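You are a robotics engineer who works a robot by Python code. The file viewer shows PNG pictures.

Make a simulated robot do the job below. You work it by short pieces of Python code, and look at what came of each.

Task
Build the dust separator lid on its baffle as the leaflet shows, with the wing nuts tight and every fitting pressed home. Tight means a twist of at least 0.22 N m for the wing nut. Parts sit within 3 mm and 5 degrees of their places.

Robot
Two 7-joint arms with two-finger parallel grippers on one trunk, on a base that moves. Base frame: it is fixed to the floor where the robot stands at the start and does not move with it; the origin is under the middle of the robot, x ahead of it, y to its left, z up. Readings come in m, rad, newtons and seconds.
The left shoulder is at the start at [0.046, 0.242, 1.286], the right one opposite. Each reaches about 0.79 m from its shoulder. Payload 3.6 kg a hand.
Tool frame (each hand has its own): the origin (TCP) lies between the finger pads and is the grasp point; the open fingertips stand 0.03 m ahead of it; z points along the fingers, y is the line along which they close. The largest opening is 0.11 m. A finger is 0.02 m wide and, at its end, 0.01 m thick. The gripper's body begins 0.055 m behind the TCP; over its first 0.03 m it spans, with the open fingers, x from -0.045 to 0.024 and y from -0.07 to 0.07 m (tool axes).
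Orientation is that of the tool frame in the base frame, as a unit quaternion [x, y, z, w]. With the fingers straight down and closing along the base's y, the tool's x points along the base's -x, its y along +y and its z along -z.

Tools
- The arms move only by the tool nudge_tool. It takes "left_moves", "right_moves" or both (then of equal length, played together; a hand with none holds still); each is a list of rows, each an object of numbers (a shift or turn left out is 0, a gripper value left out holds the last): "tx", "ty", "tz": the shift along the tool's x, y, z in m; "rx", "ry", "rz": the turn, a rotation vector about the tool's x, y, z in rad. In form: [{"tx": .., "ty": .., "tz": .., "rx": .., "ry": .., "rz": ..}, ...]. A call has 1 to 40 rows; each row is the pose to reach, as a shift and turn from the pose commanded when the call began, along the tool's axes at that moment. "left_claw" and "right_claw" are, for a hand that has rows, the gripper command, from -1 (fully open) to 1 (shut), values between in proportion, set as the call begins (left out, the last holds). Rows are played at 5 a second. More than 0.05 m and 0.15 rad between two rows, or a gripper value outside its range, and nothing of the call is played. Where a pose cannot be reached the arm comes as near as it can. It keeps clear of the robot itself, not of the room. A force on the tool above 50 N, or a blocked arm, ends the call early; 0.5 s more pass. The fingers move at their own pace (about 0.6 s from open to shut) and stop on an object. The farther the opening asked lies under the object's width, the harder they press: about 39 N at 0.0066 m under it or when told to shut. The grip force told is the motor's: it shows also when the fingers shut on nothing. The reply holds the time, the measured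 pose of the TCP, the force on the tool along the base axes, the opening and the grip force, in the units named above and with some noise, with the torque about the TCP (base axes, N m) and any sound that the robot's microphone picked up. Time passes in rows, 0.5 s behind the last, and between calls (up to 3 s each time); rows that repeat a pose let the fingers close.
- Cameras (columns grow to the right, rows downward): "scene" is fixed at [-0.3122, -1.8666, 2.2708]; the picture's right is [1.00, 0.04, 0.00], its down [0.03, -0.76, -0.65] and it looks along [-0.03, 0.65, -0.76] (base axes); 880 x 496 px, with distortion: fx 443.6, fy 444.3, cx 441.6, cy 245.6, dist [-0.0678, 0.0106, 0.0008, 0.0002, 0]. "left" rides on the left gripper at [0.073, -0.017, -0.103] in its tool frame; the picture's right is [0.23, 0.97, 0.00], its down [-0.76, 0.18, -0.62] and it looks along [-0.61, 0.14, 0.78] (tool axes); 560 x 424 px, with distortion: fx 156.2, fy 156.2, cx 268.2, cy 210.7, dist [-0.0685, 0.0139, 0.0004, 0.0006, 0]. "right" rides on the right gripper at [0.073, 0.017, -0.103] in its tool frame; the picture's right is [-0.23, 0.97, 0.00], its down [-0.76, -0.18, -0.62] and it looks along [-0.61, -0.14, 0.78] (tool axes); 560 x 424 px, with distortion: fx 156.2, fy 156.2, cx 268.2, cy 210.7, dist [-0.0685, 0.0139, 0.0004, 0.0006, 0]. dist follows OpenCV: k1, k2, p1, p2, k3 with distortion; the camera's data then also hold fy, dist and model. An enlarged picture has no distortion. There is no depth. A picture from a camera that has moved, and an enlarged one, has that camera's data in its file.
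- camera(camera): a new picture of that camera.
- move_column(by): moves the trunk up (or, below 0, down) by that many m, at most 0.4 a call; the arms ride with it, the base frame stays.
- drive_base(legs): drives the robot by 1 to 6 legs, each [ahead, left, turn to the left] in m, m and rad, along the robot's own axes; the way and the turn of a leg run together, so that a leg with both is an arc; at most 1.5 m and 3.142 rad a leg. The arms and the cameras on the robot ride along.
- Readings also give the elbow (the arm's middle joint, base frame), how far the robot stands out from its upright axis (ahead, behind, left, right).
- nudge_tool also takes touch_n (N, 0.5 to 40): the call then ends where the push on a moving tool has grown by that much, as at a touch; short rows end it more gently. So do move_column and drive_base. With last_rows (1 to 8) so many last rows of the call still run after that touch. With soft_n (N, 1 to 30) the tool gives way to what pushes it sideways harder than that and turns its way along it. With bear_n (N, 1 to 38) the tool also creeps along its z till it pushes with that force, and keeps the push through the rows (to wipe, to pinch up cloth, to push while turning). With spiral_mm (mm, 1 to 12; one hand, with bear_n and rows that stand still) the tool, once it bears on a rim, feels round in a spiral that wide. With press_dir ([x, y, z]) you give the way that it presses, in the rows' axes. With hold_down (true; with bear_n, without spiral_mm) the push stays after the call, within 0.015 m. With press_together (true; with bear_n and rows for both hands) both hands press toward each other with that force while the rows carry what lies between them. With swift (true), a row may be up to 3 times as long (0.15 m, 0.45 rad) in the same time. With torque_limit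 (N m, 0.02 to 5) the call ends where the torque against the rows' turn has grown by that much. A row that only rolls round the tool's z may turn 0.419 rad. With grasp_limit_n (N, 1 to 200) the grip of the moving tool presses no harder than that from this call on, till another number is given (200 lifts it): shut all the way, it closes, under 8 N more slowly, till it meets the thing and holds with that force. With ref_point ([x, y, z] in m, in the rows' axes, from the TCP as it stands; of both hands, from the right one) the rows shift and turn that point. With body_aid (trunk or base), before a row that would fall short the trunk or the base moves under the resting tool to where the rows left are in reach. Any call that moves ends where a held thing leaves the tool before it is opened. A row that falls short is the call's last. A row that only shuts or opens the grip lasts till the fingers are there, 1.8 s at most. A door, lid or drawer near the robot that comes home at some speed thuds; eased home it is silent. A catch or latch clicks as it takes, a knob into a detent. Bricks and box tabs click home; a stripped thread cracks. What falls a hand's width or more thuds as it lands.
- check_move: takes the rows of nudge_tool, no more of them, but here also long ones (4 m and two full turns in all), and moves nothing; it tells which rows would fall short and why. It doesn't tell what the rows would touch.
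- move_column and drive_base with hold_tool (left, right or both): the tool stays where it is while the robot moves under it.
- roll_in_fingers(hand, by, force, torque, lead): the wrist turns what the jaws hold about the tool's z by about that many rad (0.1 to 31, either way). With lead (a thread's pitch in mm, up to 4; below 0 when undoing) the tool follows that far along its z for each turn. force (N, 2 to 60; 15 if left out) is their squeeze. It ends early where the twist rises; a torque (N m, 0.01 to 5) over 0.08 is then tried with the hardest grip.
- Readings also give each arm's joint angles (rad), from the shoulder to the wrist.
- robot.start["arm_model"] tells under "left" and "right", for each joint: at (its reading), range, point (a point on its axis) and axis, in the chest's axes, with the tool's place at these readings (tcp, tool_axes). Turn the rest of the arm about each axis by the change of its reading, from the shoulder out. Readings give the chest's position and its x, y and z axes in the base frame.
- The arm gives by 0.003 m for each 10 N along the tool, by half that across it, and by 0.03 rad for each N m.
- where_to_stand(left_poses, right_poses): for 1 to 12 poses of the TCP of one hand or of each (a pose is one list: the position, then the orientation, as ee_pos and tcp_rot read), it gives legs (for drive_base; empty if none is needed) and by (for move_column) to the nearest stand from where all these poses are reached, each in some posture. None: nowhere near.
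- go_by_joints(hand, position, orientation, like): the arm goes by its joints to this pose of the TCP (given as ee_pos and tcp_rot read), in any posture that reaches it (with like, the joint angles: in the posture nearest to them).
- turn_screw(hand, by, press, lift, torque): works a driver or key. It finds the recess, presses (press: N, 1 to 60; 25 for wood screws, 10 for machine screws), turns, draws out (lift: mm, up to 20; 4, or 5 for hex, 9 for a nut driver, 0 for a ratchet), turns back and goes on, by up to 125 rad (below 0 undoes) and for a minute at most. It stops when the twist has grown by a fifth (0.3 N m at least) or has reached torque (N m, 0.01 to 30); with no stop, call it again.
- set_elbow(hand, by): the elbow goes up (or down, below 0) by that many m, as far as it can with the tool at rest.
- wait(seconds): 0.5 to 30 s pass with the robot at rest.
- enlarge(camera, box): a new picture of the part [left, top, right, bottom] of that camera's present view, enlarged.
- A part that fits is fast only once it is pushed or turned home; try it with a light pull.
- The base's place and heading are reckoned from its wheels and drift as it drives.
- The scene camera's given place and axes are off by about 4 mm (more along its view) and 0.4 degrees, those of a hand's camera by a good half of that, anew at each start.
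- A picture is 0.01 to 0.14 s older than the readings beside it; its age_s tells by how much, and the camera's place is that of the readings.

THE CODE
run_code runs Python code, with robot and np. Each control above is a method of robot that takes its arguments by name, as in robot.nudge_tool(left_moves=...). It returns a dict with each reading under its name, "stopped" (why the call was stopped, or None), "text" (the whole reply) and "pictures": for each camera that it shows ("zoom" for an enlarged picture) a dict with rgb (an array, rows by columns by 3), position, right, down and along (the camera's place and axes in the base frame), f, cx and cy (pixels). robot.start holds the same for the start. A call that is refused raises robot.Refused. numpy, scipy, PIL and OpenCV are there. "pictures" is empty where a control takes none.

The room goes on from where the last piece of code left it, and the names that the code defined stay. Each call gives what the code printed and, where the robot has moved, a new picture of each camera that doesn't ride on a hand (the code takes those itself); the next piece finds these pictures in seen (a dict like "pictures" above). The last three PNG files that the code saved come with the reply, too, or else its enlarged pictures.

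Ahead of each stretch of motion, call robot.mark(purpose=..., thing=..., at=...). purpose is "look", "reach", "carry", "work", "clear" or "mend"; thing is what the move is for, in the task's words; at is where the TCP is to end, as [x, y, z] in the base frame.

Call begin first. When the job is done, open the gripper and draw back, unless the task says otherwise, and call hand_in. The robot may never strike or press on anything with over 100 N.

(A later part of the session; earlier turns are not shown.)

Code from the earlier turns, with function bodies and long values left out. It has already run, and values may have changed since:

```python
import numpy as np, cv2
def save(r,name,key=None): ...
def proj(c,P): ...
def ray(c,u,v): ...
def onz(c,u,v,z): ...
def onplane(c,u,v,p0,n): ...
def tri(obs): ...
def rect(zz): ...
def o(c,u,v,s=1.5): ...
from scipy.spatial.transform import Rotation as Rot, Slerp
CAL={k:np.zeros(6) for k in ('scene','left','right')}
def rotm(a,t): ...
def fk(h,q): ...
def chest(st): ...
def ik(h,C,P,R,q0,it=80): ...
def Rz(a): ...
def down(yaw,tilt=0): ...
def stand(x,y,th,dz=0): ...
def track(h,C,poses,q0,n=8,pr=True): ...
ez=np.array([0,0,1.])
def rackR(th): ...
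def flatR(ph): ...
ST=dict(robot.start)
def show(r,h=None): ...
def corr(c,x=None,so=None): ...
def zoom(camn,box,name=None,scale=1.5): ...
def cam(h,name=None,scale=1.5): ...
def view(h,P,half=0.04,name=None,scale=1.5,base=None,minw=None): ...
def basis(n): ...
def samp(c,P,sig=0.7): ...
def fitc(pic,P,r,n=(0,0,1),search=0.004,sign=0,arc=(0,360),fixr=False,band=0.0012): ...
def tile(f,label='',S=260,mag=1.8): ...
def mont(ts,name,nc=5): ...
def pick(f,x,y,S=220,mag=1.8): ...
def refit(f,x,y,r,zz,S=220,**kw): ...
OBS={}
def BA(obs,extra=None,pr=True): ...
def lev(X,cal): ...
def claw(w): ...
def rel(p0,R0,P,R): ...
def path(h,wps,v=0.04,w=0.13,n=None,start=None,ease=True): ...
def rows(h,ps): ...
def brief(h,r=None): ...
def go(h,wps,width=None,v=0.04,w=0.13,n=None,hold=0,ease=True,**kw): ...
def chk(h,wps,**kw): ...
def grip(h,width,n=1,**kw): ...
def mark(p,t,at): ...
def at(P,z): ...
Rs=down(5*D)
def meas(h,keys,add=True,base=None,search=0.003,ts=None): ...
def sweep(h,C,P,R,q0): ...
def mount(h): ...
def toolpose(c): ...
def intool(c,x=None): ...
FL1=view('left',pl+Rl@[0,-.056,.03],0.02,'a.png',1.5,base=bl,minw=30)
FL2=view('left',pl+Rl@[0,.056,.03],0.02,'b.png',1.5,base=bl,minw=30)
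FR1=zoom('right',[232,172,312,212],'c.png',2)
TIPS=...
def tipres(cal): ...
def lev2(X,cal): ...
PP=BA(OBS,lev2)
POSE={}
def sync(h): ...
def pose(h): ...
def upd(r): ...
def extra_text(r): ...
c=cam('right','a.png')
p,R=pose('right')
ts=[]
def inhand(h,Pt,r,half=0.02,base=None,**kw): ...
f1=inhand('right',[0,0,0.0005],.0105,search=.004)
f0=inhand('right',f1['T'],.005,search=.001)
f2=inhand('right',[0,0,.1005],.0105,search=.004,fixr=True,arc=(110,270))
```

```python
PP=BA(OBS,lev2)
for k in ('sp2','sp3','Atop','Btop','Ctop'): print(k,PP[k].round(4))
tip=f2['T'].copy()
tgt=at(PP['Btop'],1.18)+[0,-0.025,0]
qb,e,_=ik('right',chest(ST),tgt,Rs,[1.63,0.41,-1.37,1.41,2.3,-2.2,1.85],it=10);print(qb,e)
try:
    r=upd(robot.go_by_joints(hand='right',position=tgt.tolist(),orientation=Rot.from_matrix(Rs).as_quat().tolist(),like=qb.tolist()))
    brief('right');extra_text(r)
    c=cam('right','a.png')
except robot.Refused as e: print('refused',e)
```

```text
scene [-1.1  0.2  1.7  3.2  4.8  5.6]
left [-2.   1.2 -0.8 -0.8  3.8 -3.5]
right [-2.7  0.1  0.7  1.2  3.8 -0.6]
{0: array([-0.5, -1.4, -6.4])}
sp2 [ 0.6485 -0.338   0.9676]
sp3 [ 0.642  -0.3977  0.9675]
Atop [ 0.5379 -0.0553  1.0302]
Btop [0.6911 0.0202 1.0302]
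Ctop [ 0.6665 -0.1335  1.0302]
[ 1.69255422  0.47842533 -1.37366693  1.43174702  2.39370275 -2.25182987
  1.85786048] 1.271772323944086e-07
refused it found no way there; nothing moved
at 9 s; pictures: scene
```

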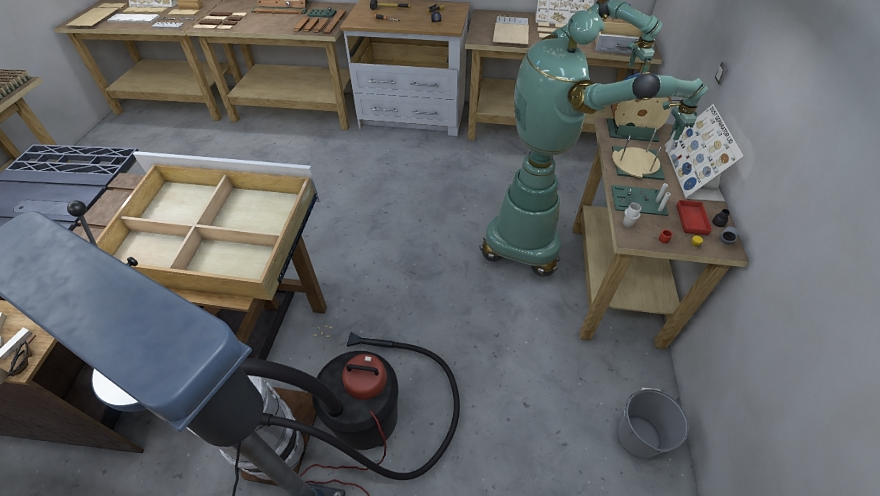

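```python
C=chest(ST);qa=np.array(ST['right_joint angles']);p0,_=pose('right')
def jl(h,qa,qb):
    P=np.array([C[0]+C[1]@fk(h,qa+(qb-qa)*s)[0] for s in np.linspace(0,1,21)]);Z=np.array([(C[1]@fk(h,qa+(qb-qa)*s)[1])[:,2] for s in np.linspace(0,1,21)])
    d=P[-1]-P[0];t=np.clip((P-P[0])@d/max(d@d,1e-9),0,1);dev=np.linalg.norm(P-P[0]-t[:,None]*d,axis=1).max()
    return min(P[0,2],P[-1,2])-P[:,2].min(),dev,(P+0.1*Z)[:,2].min(),P
for tg in ([0.691,-0.005,1.15],[0.67,-0.1,1.16],[0.64,-0.2,1.17],[0.6,-0.25,1.18]):
    print(tg)
    for q,el in sweep('right',C,np.array(tg),Rs,[1.3,0.6,-1.0,1.6,2.3,-2.2,1.6])[::3]:
        s,dv,zm,_=jl('right',qa,q);print(q.round(2),el.round(2),'sink %.3f dev %.3f zmin %.3f'%(s,dv,zm))
for k in 'CA': chk('right',[(at(PP[k+'top'],1.15),Rs),(at(PP[k+'top'],.982),)])
```

```text
[0.691, -0.005, 1.15]
[ 1.36  0.38 -0.94  1.46  2.43 -2.78  2.21] [ 0.54 -0.22  1.22] sink 0.085 dev 0.137 zmin 0.975
[ 1.47  0.44 -1.12  1.46  2.33 -2.48  2.  ] [ 0.55 -0.24  1.25] sink 0.084 dev 0.135 zmin 0.976
[ 1.63  0.49 -1.38  1.46  2.31 -2.19  1.82] [ 0.55 -0.25  1.29] sink 0.082 dev 0.133 zmin 0.980
[ 1.87  0.49 -1.75  1.46  2.37 -1.85  1.62] [ 0.54 -0.25  1.35] sink 0.082 dev 0.131 zmin 0.986
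[ 2.05  0.44 -2.03  1.46  2.46 -1.62  1.46] [ 0.53 -0.24  1.39] sink 0.083 dev 0.129 zmin 0.991
[ 2.21  0.34 -2.3   1.46  2.61 -1.41  1.28] [ 0.52 -0.22  1.43] sink 0.085 dev 0.128 zmin 0.997
[ 2.33  0.21 -2.54  1.46  2.81 -1.24  1.08] [ 0.5  -0.18  1.46] sink 0.087 dev 0.127 zmin 1.003
[0.67, -0.1, 1.16]
[ 1.33  0.68 -0.91  1.69  2.6  -2.8   2.21] [ 0.52 -0.31  1.22] sink 0.058 dev 0.114 zmin 1.008
[ 1.45  0.73 -1.09  1.69  2.46 -2.51  1.99] [ 0.52 -0.32  1.25] sink 0.059 dev 0.112 zmin 1.007
[ 1.62  0.78 -1.33  1.69  2.39 -2.25  1.81] [ 0.51 -0.34  1.29] sink 0.060 dev 0.112 zmin 1.007
[ 1.89  0.79 -1.71  1.69  2.37 -1.93  1.61] [ 0.51 -0.34  1.34] sink 0.064 dev 0.112 zmin 1.007
[ 2.1   0.75 -2.    1.69  2.41 -1.71  1.46] [ 0.5  -0.33  1.38] sink 0.069 dev 0.111 zmin 1.007
[ 2.28  0.65 -2.29  1.69  2.48 -1.49  1.3 ] [ 0.49 -0.31  1.43] sink 0.074 dev 0.113 zmin 1.008
[ 2.43  0.52 -2.54  1.69  2.62 -1.29  1.11] [ 0.48 -0.28  1.47] sink 0.079 dev 0.114 zmin 1.011
[0.64, -0.2, 1.17]
[ 1.24  0.97 -0.79  1.86  2.73 -2.83  2.12] [ 0.47 -0.39  1.23] sink 0.033 dev 0.110 zmin 1.040
[ 1.37  1.03 -0.97  1.86  2.57 -2.56  1.9 ] [ 0.46 -0.4   1.25] sink 0.035 dev 0.109 zmin 1.038
[ 1.57  1.08 -1.23  1.86  2.47 -2.33  1.73] [ 0.46 -0.41  1.28] sink 0.039 dev 0.111 zmin 1.035
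[ 1.8   1.1  -1.53  1.86  2.43 -2.14  1.6 ] [ 0.45 -0.41  1.31] sink 0.045 dev 0.115 zmin 1.031
[ 2.12  1.07 -1.94  1.86  2.41 -1.9   1.44] [ 0.44 -0.41  1.36] sink 0.055 dev 0.118 zmin 1.024
[ 2.35  1.01 -2.25  1.86  2.42 -1.71  1.31] [ 0.44 -0.4   1.39] sink 0.063 dev 0.117 zmin 1.019
[ 2.54  0.89 -2.54  1.86  2.47 -1.5   1.16] [ 0.43 -0.38  1.43] sink 0.073 dev 0.113 zmin 1.015
[0.6, -0.25, 1.18]
[ 1.12  1.16 -0.63  1.99  2.85 -2.85  2.11] [ 0.42 -0.43  1.24] sink 0.018 dev 0.109 zmin 1.064
[ 1.26  1.22 -0.82  1.99  2.67 -2.6   1.89] [ 0.41 -0.44  1.26] sink 0.020 dev 0.107 zmin 1.062
[ 1.48  1.27 -1.09  1.99  2.57 -2.41  1.73] [ 0.41 -0.45  1.28] sink 0.024 dev 0.112 zmin 1.058
[ 1.74  1.29 -1.4   1.99  2.52 -2.26  1.62] [ 0.4  -0.45  1.3 ] sink 0.030 dev 0.118 zmin 1.053
[ 2.1   1.29 -1.83  1.99  2.47 -2.09  1.5 ] [ 0.4  -0.45  1.33] sink 0.040 dev 0.126 zmin 1.044
[ 2.37  1.25 -2.15  1.99  2.45 -1.96  1.41] [ 0.39 -0.45  1.35] sink 0.050 dev 0.128 zmin 1.037
[ 2.62  1.18 -2.46  1.99  2.44 -1.79  1.29] [ 0.38 -0.44  1.39] sink 0.060 dev 0.127 zmin 1.031
every row is in reach
right hand would fall short: row 14 (row 14: joint 1, 2 at its end (1 is at the shoulder); short by 0.008 m and 0.0 rad; another posture of the arm reaches the last pose; with body_aid the robot looks for a place from which the rows are in reach)
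at 9 s; pictures: scene
```

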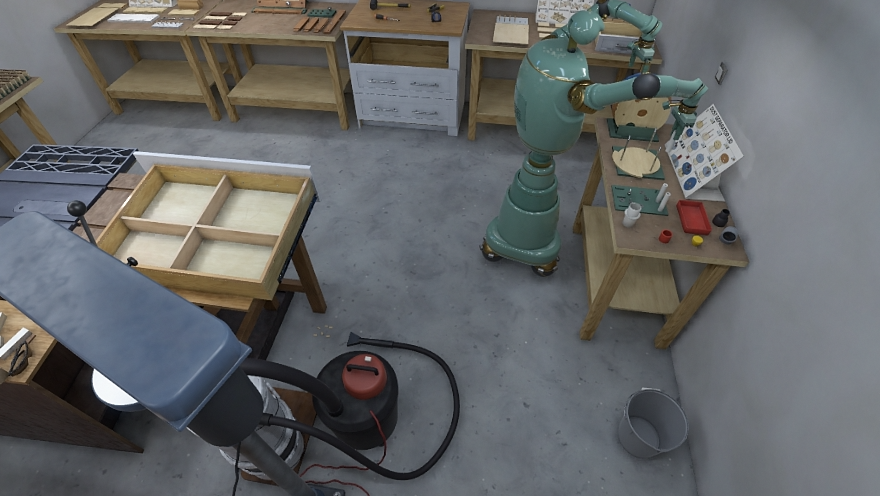

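```python
tgt=np.array([0.64,-0.2,1.17])
r=upd(robot.go_by_joints(hand='right',position=tgt.tolist(),orientation=Rot.from_matrix(Rs).as_quat().tolist(),like=[1.57,1.08,-1.23,1.86,2.47,-2.33,1.73]))
brief('right');extra_text(r)
hov=PP['Btop']+[0,0,.007]-Rs@tip
chk('right',[(hov+[-.005,-.03,.02],Rs),(hov,),(at(hov,.982),)])
```

```text
right t 12.3 p [ 0.6397 -0.201   1.17  ] z [ 0.003  0.004 -1.   ] yaw 5.1 w 0.0194 grip 38.6 F [0.1, 0.3, -0.6] M [0.0, -0.01, -0.02] q [ 1.63  1.09 -1.29  1.87  2.48 -2.3   1.71]
every row is in reach
at 12 s; pictures: scene
```

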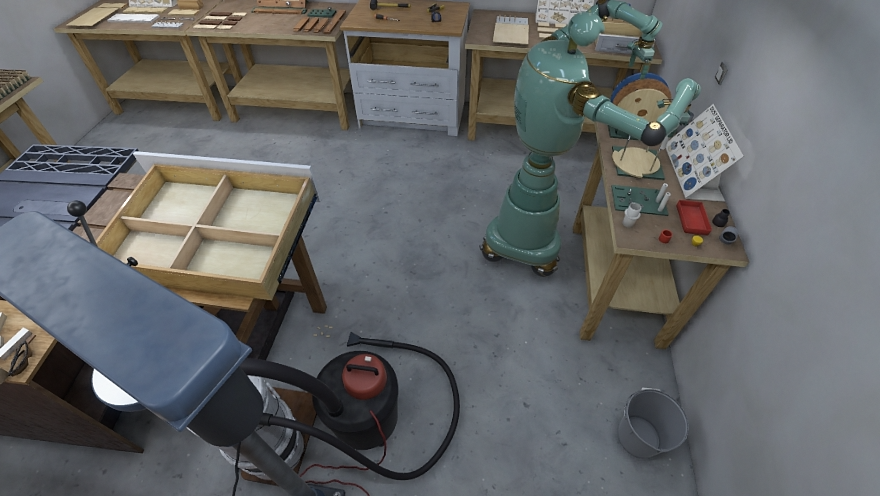

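```python
r=go('right',[(hov+[0,-.02,.03],Rs),(hov+[0,-.014,.02],Rs)])
c=cam('right','b.png');ts=[];M=meas('right',['Btop','Ctop'],ts=ts,base=c)
f2=inhand('right',tip,.0105,search=.002,fixr=True,arc=(110,270),base=c)
mont(ts+[tile(f2,'',220)],'a.png',6)
Z=view('right',PP['Btop'],0.04,'c.png',base=c)
```

```text
right t 14.2 p [0.6933 0.0072 1.1542] z [-0.004 -0.006 -1.   ] yaw 5.0 w 0.0194 grip 39.4 F [-0.2, 0.0, -0.1] M [0.02, -0.01, 0.02] q [ 1.67  0.45 -1.38  1.42  2.35 -2.22  1.85]
right Btop [-0.9 -0.2  0. ] 3.0 0.16
right Ctop [-0.5  0.6  0. ] 3.0 0.05
in hand [  2.1   0.2 100.5] 10.5
at 14 s; pictures: scene, b.png, a.png, c.png
```

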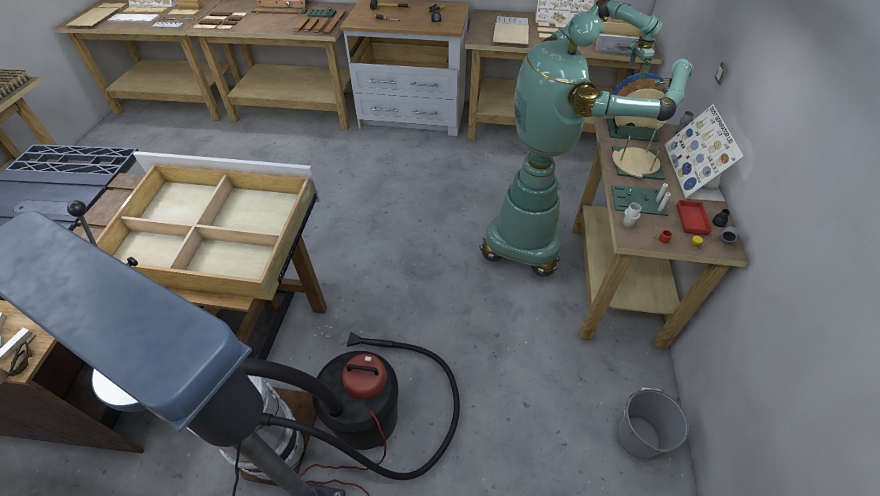

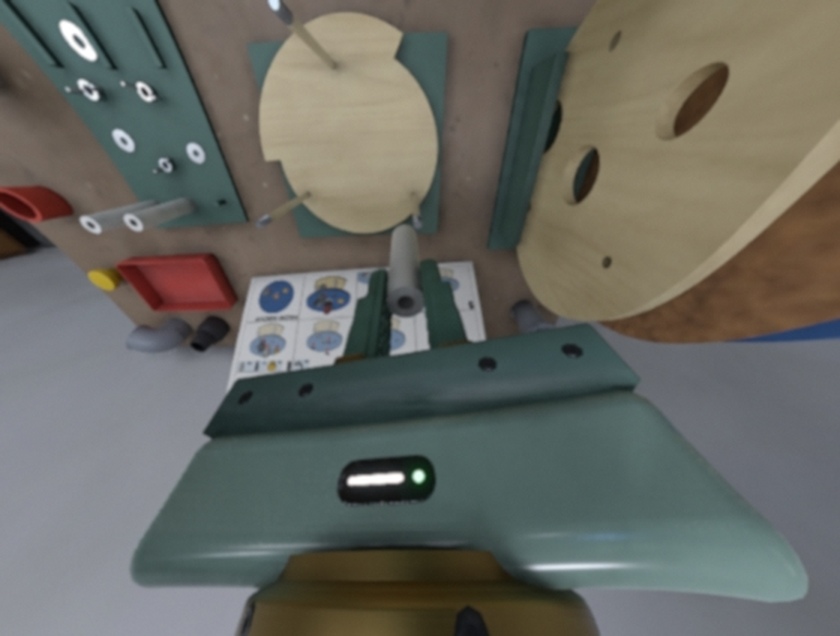

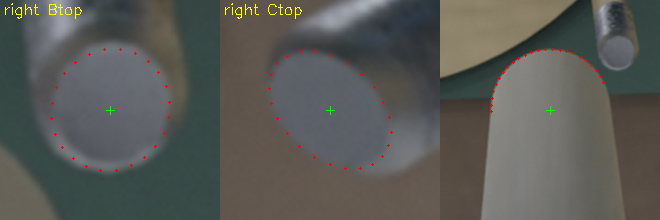

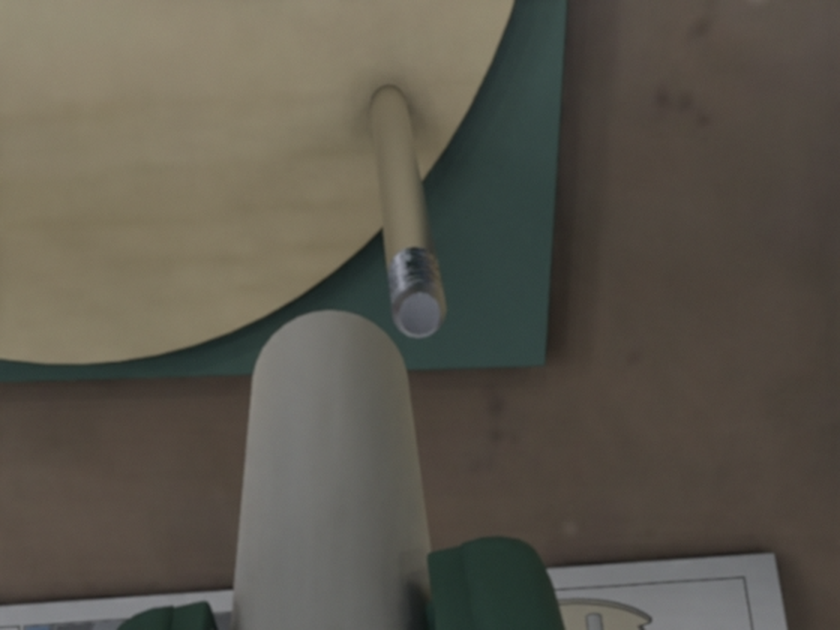

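```python
tip=f2['T'].copy();T=M['Btop']['P'].copy()
def tipw(h,t): p,R=pose(h);return p+R@t
def centre(h,t,T,R,gap,tol=0.0009,lead=None,v=0.02):
    wp=([(T+[0,0,gap+lead]-R@t,R)] if lead else [])+[(T+[0,0,gap]-R@t,R)]
    go(h,wp,v=v)
    e=tipw(h,t)-T;print('  tip err',(e*1000).round(1));return e
e=centre('right',tip,T,Rs,0.004,lead=0.008)
def lower(h,t,T,R,dz,v=0.006,**kw):
    e=tipw(h,t)-T
    r=go(h,[(T+[0,0,min(e[2],max(0.002,e[2]-.003))]-R@t,R),(T+[0,0,-dz]-R@t,R)],v=v,ease=False,**kw)
    print('  tip err',((tipw(h,t)-T)*1000).round(1));return r
r=lower('right',tip,T,Rs,0.012,touch_n=5)
```

```text
right t 15.4 p [0.6934 0.0197 1.1352] z [ 0.005  0.003 -1.   ] yaw 5.0 w 0.0194 grip 39.2 F [-0.1, -1.2, -0.3] M [0.01, -0.01, 0.0] q [ 1.59  0.42 -1.34  1.42  2.26 -2.2   1.85]
  tip err [1.7 0.1 4.5]
right t 16.8 p [0.6909 0.0198 1.1199] z [-0.003  0.001 -1.   ] yaw 5.0 w 0.0194 grip 39.1 F [1.5, -0.9, -1.1] M [-0.06, -0.03, 0.01] q [ 1.56  0.42 -1.34  1.42  2.23 -2.17  1.84]
  tip err [ -1.6  -0.  -10.8]
at 17 s; pictures: scene
```

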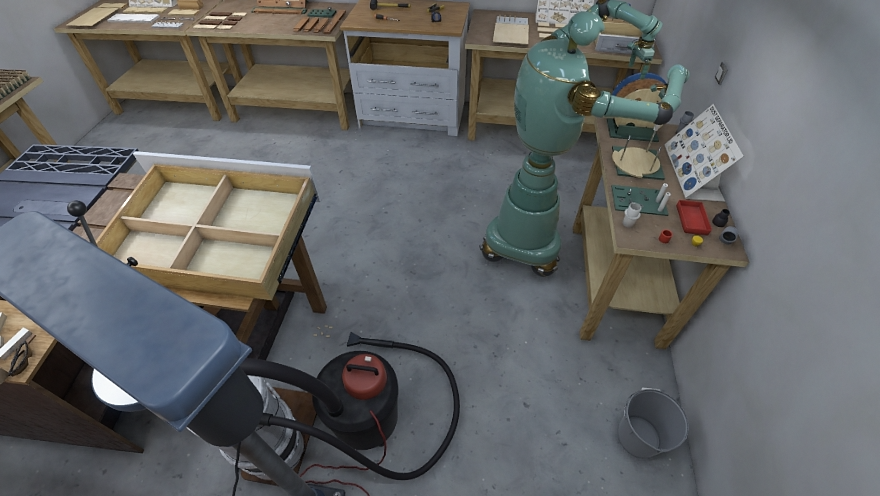

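```python
EST={}
def base(h):
    if h not in EST: EST[h]=pose(h)
    return EST[h]
def blend(a,b,g): return a[0]+g*(b[0]-a[0]),a[1]@Rot.from_rotvec(g*Rot.from_matrix(a[1].T@b[1]).as_rotvec()).as_matrix()
def after(h,last,r,kw,g=0.4):
    m=pose(h)
    if r.get('stopped') or any(k in kw for k in('bear_n','soft_n','spiral_mm')) or np.linalg.norm(m[0]-last[0])>0.006: EST[h]=m
    else: EST[h]=blend(last,m,g)
def rows(h,ps):
    p0,R0=base(h);return [rel(p0,R0,*p) for p in ps]
def go(h,wps,width=None,v=0.04,w=0.13,n=None,hold=0,ease=True,g=0.4,**kw):
    ps=path(h,wps,v,w,n,start=base(h),ease=ease);ps+=[ps[-1]]*hold
    a={h+'_moves':rows(h,ps)}
    if width is not None: a[h+'_claw']=claw(width)
    r=upd(robot.nudge_tool(**a,**kw));after(h,ps[-1],r,kw,g);brief(h);extra_text(r);return r
def chk(h,wps,**kw):
    r=robot.check_move(**{h+'_moves':rows(h,path(h,wps,start=base(h),**kw))});print(r['text'])
def grip(h,width,n=1,**kw):
    r=upd(robot.nudge_tool(**{h+'_moves':[{}]*n,h+'_claw':claw(width)},**kw));brief(h);extra_text(r);return r
p,R=pose('right');EST['right']=(p+[0.0006,0,-0.0005],Rs)
top=np.array([tip[0],tip[1],tip[2]])
r=go('right',[(at(T,0.887)-Rs@tip,Rs)],v=0.03,soft_n=4)
r=go('right',[(at(T,0.876)-Rs@tip,Rs)],v=0.004,ease=False,touch_n=4)
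print(tipw('right',tip))
```

```text
right t 18.5 p [0.6926 0.0201 0.9885] z [-0.003  0.001 -1.   ] yaw 5.0 w 0.0194 grip 39.0 F [0.9, 0.4, -0.5] M [-0.01, -0.09, 0.02] q [ 1.29  0.4  -1.34  1.36  1.86 -1.93  1.64]
right t 19.9 p [0.6899 0.0194 0.9828] z [-0.002  0.004 -1.   ] yaw 5.0 w 0.0194 grip 39.1 F [1.7, 0.8, -0.4] M [0.01, -0.15, -0.02] q [ 1.28  0.4  -1.34  1.36  1.84 -1.92  1.63]
  >> stopped in row 4 (right hand): the force on the tool changed by as much as was asked; the commanded pose now lies on the row's line, as far along as the tool got ["stopped in row 4 (right hand): the force on the tool changed by as much as was asked; the commanded pose now lies on the row's line, as far along as the tool got"]
[0.68752102 0.01984576 0.88228618]
at 20 s; pictures: scene
```

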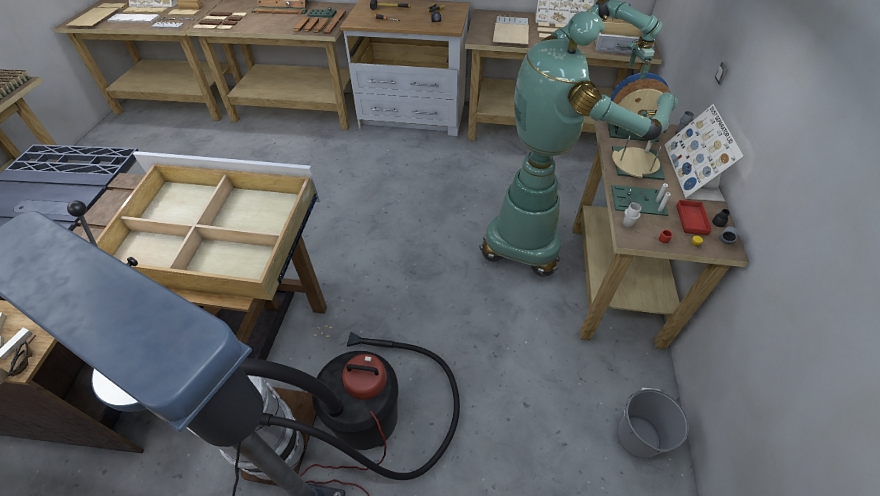

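```python
def extra_text(r):
    ks=('time_s','left_','right_','trunk travel','robot x','stands out','chest')
    t=[l for l in r['text'].split('\n') if not l.startswith(ks) and 'joints allow' not in l]
    if t: print('  >>',t)
def fetch_spacer(k,rod,via):
    p,_=base('right')
    mark('clear','spacer',at(p,1.08))
    grip('right',0.042)
    mark('reach','spacer',at(PP[k],.9695))
    go('right',[(at(p,1.05),Rs),(at(p,1.08)+via,Rs),(at(PP[k],1.075)+[0,.07,0],Rs),(at(PP[k],1.02),Rs),(at(PP[k],.9695),Rs)],v=0.04)
    grip('right',0)
    mark('carry','spacer',at(PP[rod],.982))
    hv=PP[rod]+[0,-.014,.027]-Rs@np.array([0,0,.1005])
    go('right',[(at(PP[k],1.02),Rs),(at(PP[k],1.12)+[0,.03,0],Rs),(hv+(at(PP[k],hv[2])-hv)*0.35+[0,0,.005],Rs),(hv,Rs)])
    c=cam('right','b.png');ts=[];M=meas('right',[rod],ts=ts,base=c)
    f1=inhand('right',[0,0,0.0005],.0105,search=.004,base=c)
    f2=inhand('right',f1['T']+[0,0,.1],.0105,search=.003,fixr=True,arc=(110,270),base=c)
    mont(ts+[tile(f1,'',220),tile(f2,'',220)],'a.png',6)
    return M[rod]['P'].copy(),f2['T'].copy()
T,tip=fetch_spacer('sp2','Ctop',np.array([0,-.03,0]))
```

```text
right t 20.4 p [0.6912 0.0189 0.9819] z [-0.002  0.001 -1.   ] yaw 5.0 w 0.0419 grip 0.1 F [-0.4, -0.6, -0.4] M [0.0, -0.03, 0.01] q [ 1.27  0.4  -1.34  1.36  1.84 -1.92  1.63]
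right t 23.6 p [ 0.6487 -0.3374  0.9693] z [-0.006 -0.006 -1.   ] yaw 5.0 w 0.0419 grip 0.0 F [0.1, 0.0, 0.4] M [0.0, -0.03, 0.04] q [ 1.03  1.28 -1.2   1.63  1.87 -1.64  0.92]
right t 24.2 p [ 0.6508 -0.3371  0.9691] z [-0.    -0.006 -1.   ] yaw 5.0 w 0.0195 grip 38.6 F [0.1, -1.1, 0.3] M [0.0, -0.03, -0.02] q [ 1.03  1.28 -1.2   1.64  1.87 -1.63  0.92]
right t 26.7 p [ 0.6664 -0.1468  1.1582] z [-0.    -0.008 -1.   ] yaw 4.9 w 0.0194 grip 39.4 F [0.5, 0.3, -0.4] M [0.02, 0.01, 0.01] q [ 1.59  0.91 -1.29  1.75  2.41 -2.29  1.76]
right Ctop [-1.   0.9  0. ] 3.0 0.15
in hand [2.5 0.1 0.5] 10.36
in hand [  2.2   0.5 100.5] 10.5
at 27 s; pictures: scene, b.png, a.png
```

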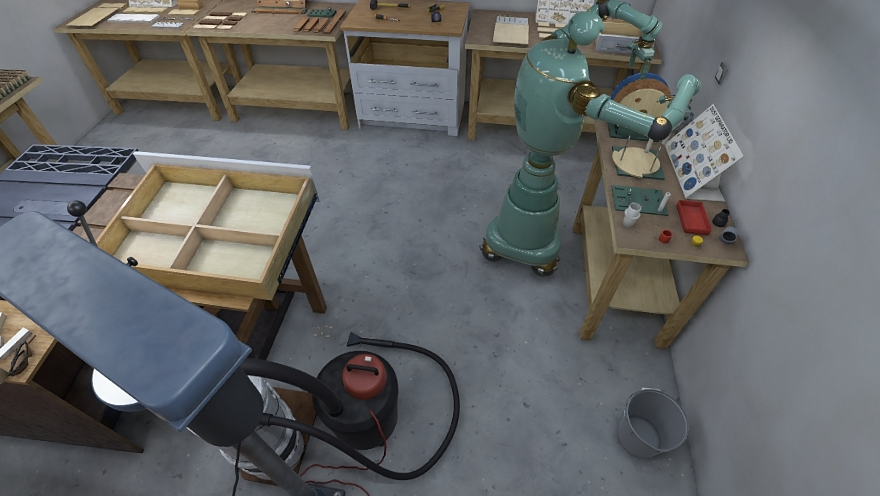

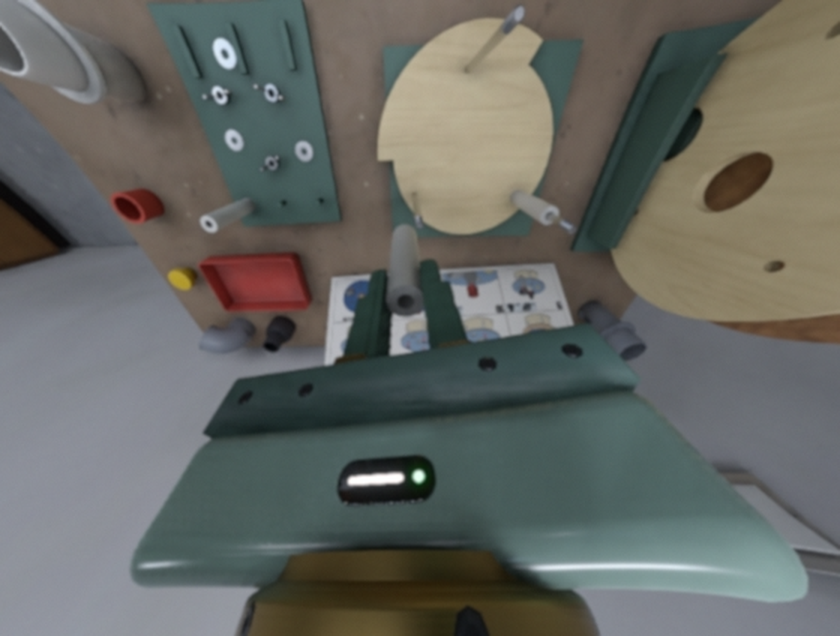

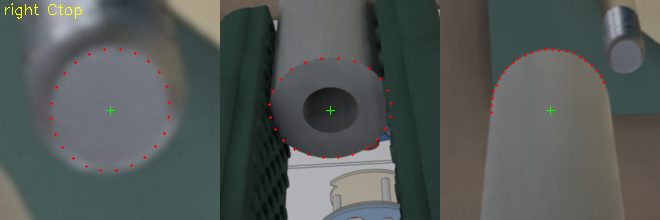

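```python
def seat_spacer(T,tip):
    e=centre('right',tip,T,Rs,0.004,lead=0.008)
    r=lower('right',tip,T,Rs,0.012,touch_n=5)
    if tipw('right',tip)[2]>T[2]-0.006: print('NOT IN');return False
    go('right',[(at(T,0.885)-Rs@tip,Rs)],v=0.03,soft_n=4)
    go('right',[(at(T,0.877)-Rs@tip,Rs)],v=0.004,ease=False,touch_n=4)
    print(tipw('right',tip));return True
ok=seat_spacer(T,tip)
if ok and tipw('right',tip)[2]<0.886: T,tip=fetch_spacer('sp3','Atop',np.array([0,-.03,0]))
```

```text
right t 27.7 p [ 0.6674 -0.1334  1.1366] z [ 0.006  0.003 -1.   ] yaw 5.0 w 0.0194 grip 38.7 F [0.4, -0.5, -0.3] M [0.01, 0.0, 0.03] q [ 1.53  0.88 -1.27  1.76  2.33 -2.23  1.75]
  tip err [ 0.3 -0.2  5.9]
right t 28.8 p [ 0.6699 -0.133   1.1303] z [ 0.006  0.004 -1.   ] yaw 4.8 w 0.0194 grip 38.9 F [0.0, -0.7, 0.6] M [-0.09, 0.01, 0.02] q [ 1.52  0.88 -1.27  1.75  2.31 -2.22  1.74]
  >> ["stopped in row 3 (right hand): the force on the tool changed by as much as was asked; the commanded pose now lies on the row's line, as far along as the tool got"]
  tip err [ 2.7  0.2 -0.4]
NOT IN
at 29 s; pictures: scene
```

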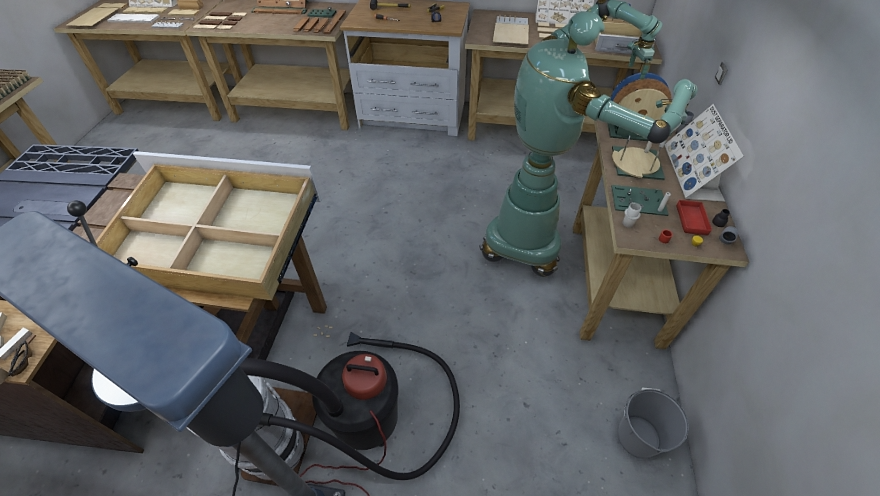

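```python
c=cam('right');ts=[];M2=meas('right',['sp3','w1','w2','w3'],ts=ts,base=c,add=False,search=.005)
f2=inhand('right',tip,.0105,search=.003,fixr=True,arc=(110,270),base=c)
Z=view('right',PP['Ctop']-[0,0,.03],0.04,'b.png',base=c)
Z2=view('scene',PP['Ctop'],0.04,'c.png')
print(ST['right_ee_pos'],pose('right')[0],ST['chest position'],ST['chest axes'],ST['robot x, y, heading'])
```

```text
right sp3 [0.2 0.9 0. ] 10.48 0.02
right w1 [0.6 0.6 0. ] 11.99 0.0
right w2 [0.7 0.8 0. ] 11.97 0.01
right w3 [0.6 1.  0. ] 12.03 0.04
in hand [  2.3   0.4 100.5] 10.5
[0.6681, -0.1328, 1.1303] [ 0.66991391 -0.13300231  1.13030087] [0.1809, 0.053, 1.2838] [[0.9817, 0.1752, -0.0748], [-0.1757, 0.9844, 0.0002], [0.0736, 0.013, 0.9972]] [0.1562, 0.0496, 0.175]
at 29 s; pictures: b.png, c.png
```

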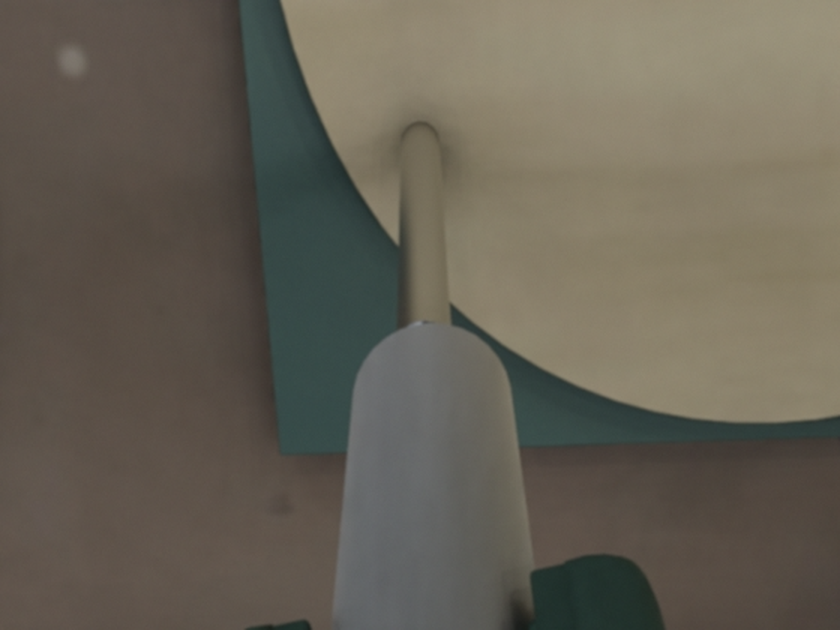

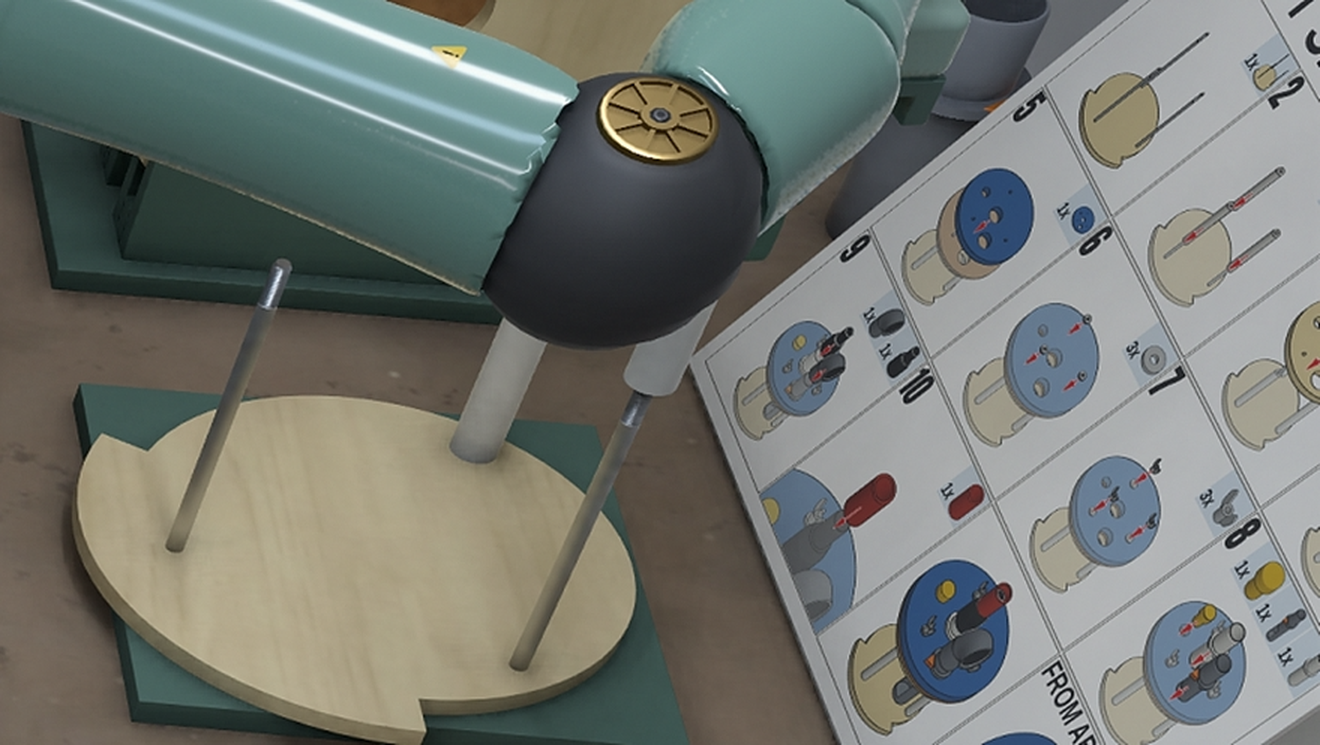

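```python
mark('mend','spacer',at(PP['Ctop'],.982))
p,R=base('right')
r=go('right',[(p+[-0.0022,0.0002,0],R)],n=3,hold=3,ease=False,bear_n=3)
print((tipw('right',tip)-T)*1000,ST['right_ee_pos'])
```

```text
right t 30.2 p [ 0.6664 -0.1316  1.124 ] z [ 0.006 -0.001 -1.   ] yaw 5.0 w 0.0194 grip 38.5 F [0.6, -0.5, 0.0] M [-0.04, -0.02, -0.02] q [ 1.5   0.88 -1.27  1.76  2.29 -2.21  1.74]
[-0.77562482  1.21639919 -6.7229601 ] [0.6673, -0.1317, 1.1243]
at 30 s; pictures: scene
```

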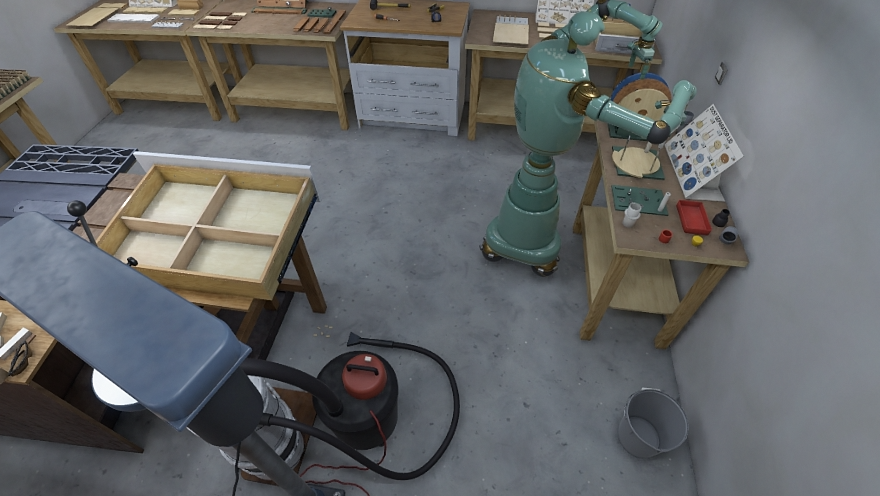

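```python
def pose(h):
    if h not in POSE:
        sync(h);POSE[h]=blend(POSE[h],(np.array(ST[h+'_ee_pos']),Rot.from_quat(ST[h+'_tcp_rot']).as_matrix()),0.5)
    return POSE[h]
POSE.clear();EST['right']=pose('right')
T=at(tipw('right',tip),T[2])
mark('carry','spacer',at(PP['Ctop'],.982))
def slide(T,tip):
    go('right',[(at(T,0.885)-Rs@tip,Rs)],v=0.03,soft_n=4)
    go('right',[(at(T,0.877)-Rs@tip,Rs)],v=0.004,ease=False,touch_n=4)
    print(tipw('right',tip))
slide(T,tip)
if tipw('right',tip)[2]<0.885: T,tip=fetch_spacer('sp3','Atop',np.array([0,-.03,0]))
```

```text
right t 31.9 p [ 0.6671 -0.1317  0.9866] z [-0.006 -0.002 -1.   ] yaw 5.2 w 0.0194 grip 39.0 F [-0.3, -0.5, -0.5] M [-0.01, -0.11, -0.03] q [ 1.17  0.84 -1.25  1.7   1.88 -1.91  1.5 ]
right t 33.1 p [ 0.6683 -0.1322  0.9822] z [-0.006 -0.002 -1.   ] yaw 5.2 w 0.0194 grip 38.9 F [0.6, 0.7, -0.8] M [-0.02, -0.08, 0.0] q [ 1.16  0.84 -1.25  1.69  1.87 -1.9   1.5 ]
  >> ["stopped in row 3 (right hand): the force on the tool changed by as much as was asked; the commanded pose now lies on the row's line, as far along as the tool got"]
[ 0.66547729 -0.13211364  0.88171995]
right t 33.7 p [ 0.6683 -0.132   0.9817] z [-0.005 -0.003 -1.   ] yaw 5.2 w 0.0414 grip 0.0 F [0.2, -0.1, -0.3] M [-0.02, -0.01, -0.02] q [ 1.16  0.84 -1.25  1.69  1.86 -1.9   1.5 ]
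right t 36.6 p [ 0.6406 -0.3979  0.9673] z [ 0.002  0.003 -1.   ] yaw 4.9 w 0.0414 grip 0.1 F [-0.4, 0.0, 0.5] M [0.0, 0.01, 0.06] q [ 0.99  1.38 -1.2   1.56  1.91 -1.54  0.71]
right t 37.1 p [ 0.6405 -0.3978  0.9681] z [ 0.001  0.001 -1.   ] yaw 4.9 w 0.0198 grip 38.9 F [0.1, -0.3, 2.2] M [-0.06, 0.01, 0.0] q [ 0.99  1.38 -1.2   1.56  1.9  -1.54  0.72]
right t 40.2 p [ 0.5381 -0.0683  1.1569] z [ 0.002  0.002 -1.   ] yaw 4.9 w 0.0197 grip 39.5 F [-0.5, 0.7, 0.1] M [-0.01, 0.02, -0.01] q [ 1.64  0.84 -1.33  2.21  2.48 -2.2   2.26]
right Atop [-0.8  0.8  0. ] 3.0 0.12
in hand [-1.9 -0.2  0.5] 10.57
in hand [ -1.3   0.3 100.5] 10.5
at 40 s; pictures: scene, b.png, a.png
```

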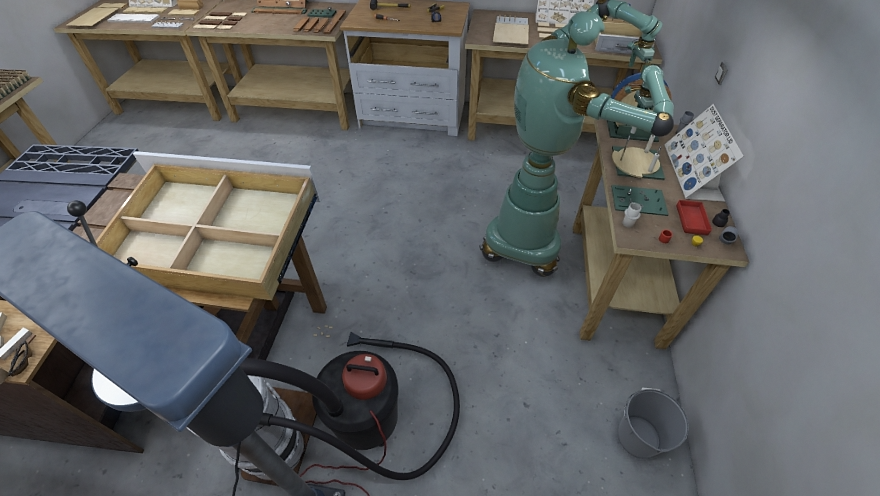

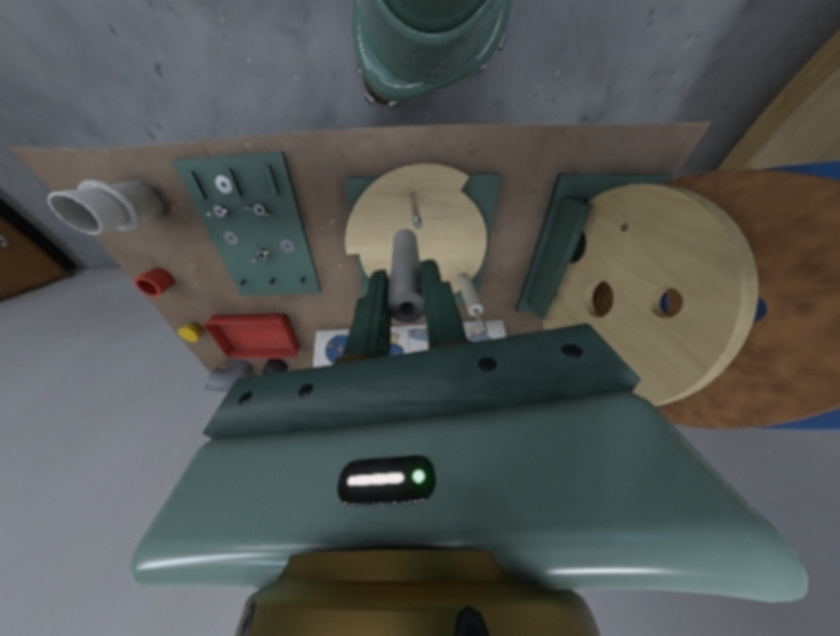

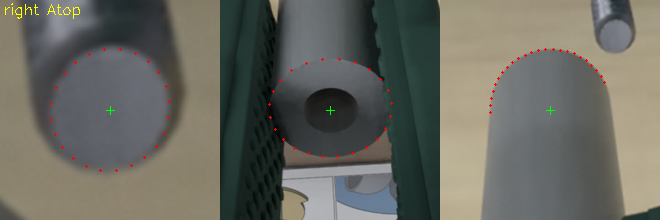

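```python
DR1=zoom('right',[360,100,560,300],'a.png',2)
T=0.5*(T+PP['Atop'])
e=centre('right',tip,T,Rs,0.004,lead=0.008)
r=lower('right',tip,T,Rs,0.012,touch_n=4)
if tipw('right',tip)[2]<T[2]-0.006: slide(T,tip)
```

```text
right t 41.3 p [ 0.5373 -0.056   1.1344] z [ 0.     0.003 -1.   ] yaw 4.9 w 0.0197 grip 38.8 F [-0.3, -0.5, -1.2] M [-0.01, 0.01, 0.01] q [ 1.56  0.8  -1.32  2.21  2.4  -2.19  2.28]
  tip err [ 1.1 -0.4  3.7]
right t 42.4 p [ 0.5349 -0.0549  1.1187] z [ 0.002  0.003 -1.   ] yaw 4.9 w 0.0197 grip 39.2 F [0.9, -1.2, -0.6] M [0.03, -0.06, 0.01] q [ 1.52  0.8  -1.33  2.23  2.35 -2.17  2.27]
  tip err [ -1.1   0.7 -12. ]
right t 44.0 p [ 0.5356 -0.0552  0.9852] z [-0.    -0.001 -1.   ] yaw 4.9 w 0.0197 grip 38.8 F [-0.4, 0.3, -0.1] M [0.0, 0.04, 0.0] q [ 1.14  0.79 -1.37  2.16  1.85 -1.99  2.07]
right t 45.2 p [ 0.5362 -0.0557  0.9801] z [-0.    -0.002 -1.   ] yaw 4.9 w 0.0197 grip 39.4 F [-2.1, 0.6, 0.1] M [-0.02, -0.05, 0.0] q [ 1.13  0.78 -1.37  2.15  1.83 -1.98  2.06]
  >> ["stopped in row 2 (right hand): the force on the tool changed by as much as was asked; the commanded pose now lies on the row's line, as far along as the tool got"]
[ 0.53746818 -0.05556908  0.87964088]
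at 45 s; pictures: scene, a.png
```

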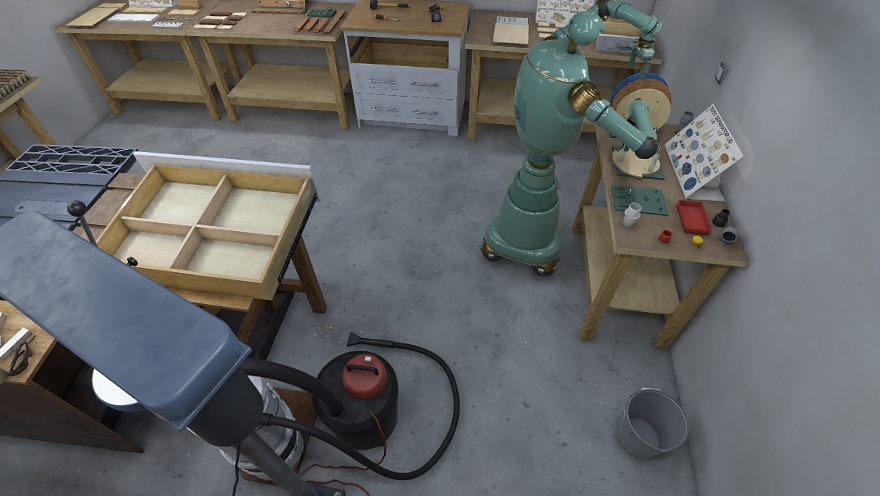

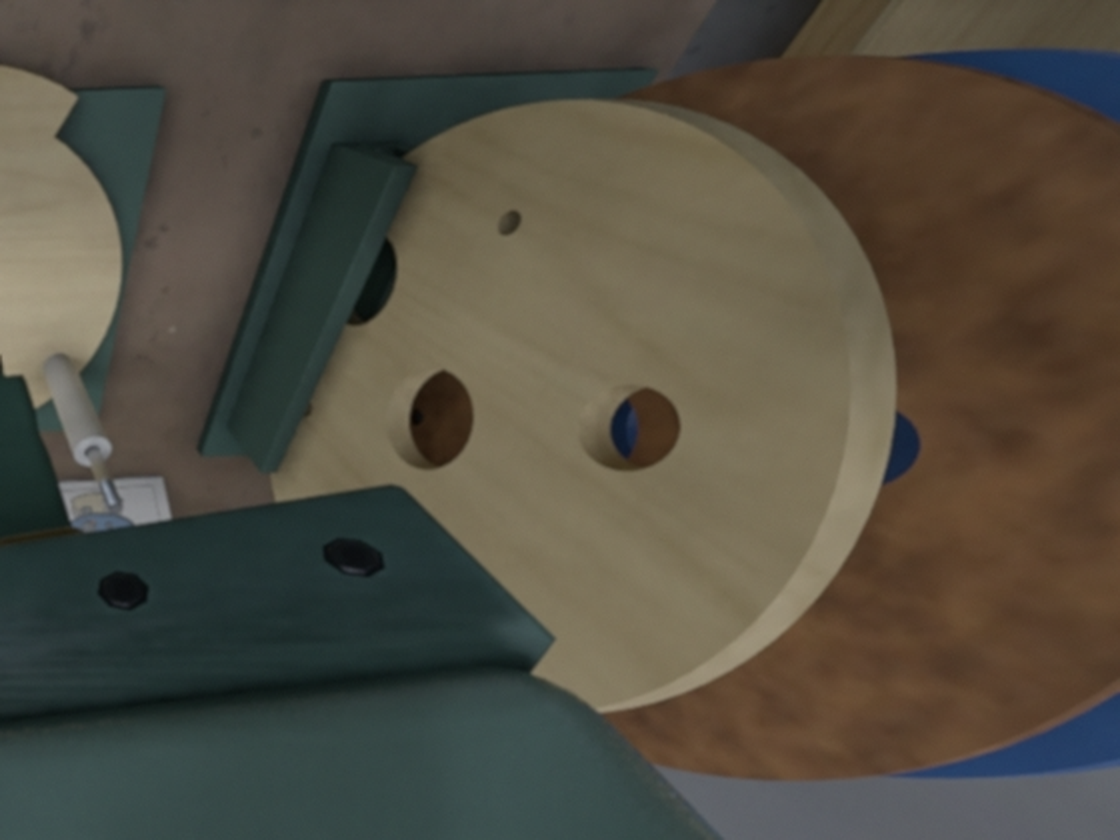

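```python
p,_=base('right');park=np.array([0.615,-0.245,1.22])
mark('clear','spacer',park)
grip('right',0.042)
go('right',[(at(p,1.06),Rs),(at(p,1.12)+[.02,-.05,0],Rs),(park,Rs)])
cR=cam('right','a.png');cL=cam('left')
DL=zoom('left',[225,110,365,250],'b.png',2)
DR=zoom('right',[380,60,560,260],'c.png',2)
DS=zoom('scene',[600,65,700,150])
```

```text
right t 45.8 p [ 0.5357 -0.0558  0.9797] z [-0.    -0.002 -1.   ] yaw 4.9 w 0.0418 grip 0.1 F [0.1, 0.2, 0.1] M [-0.02, 0.0, -0.02] q [ 1.13  0.78 -1.37  2.15  1.83 -1.98  2.06]
right t 48.3 p [ 0.614  -0.246   1.2206] z [-0. -0. -1.] yaw 5.0 w 0.0418 grip 0.1 F [-0.2, -0.1, 0.0] M [0.0, 0.01, 0.01] q [ 1.8   1.22 -1.32  1.89  2.73 -2.48  1.78]
at 48 s; pictures: scene, a.png, b.png, c.png
```

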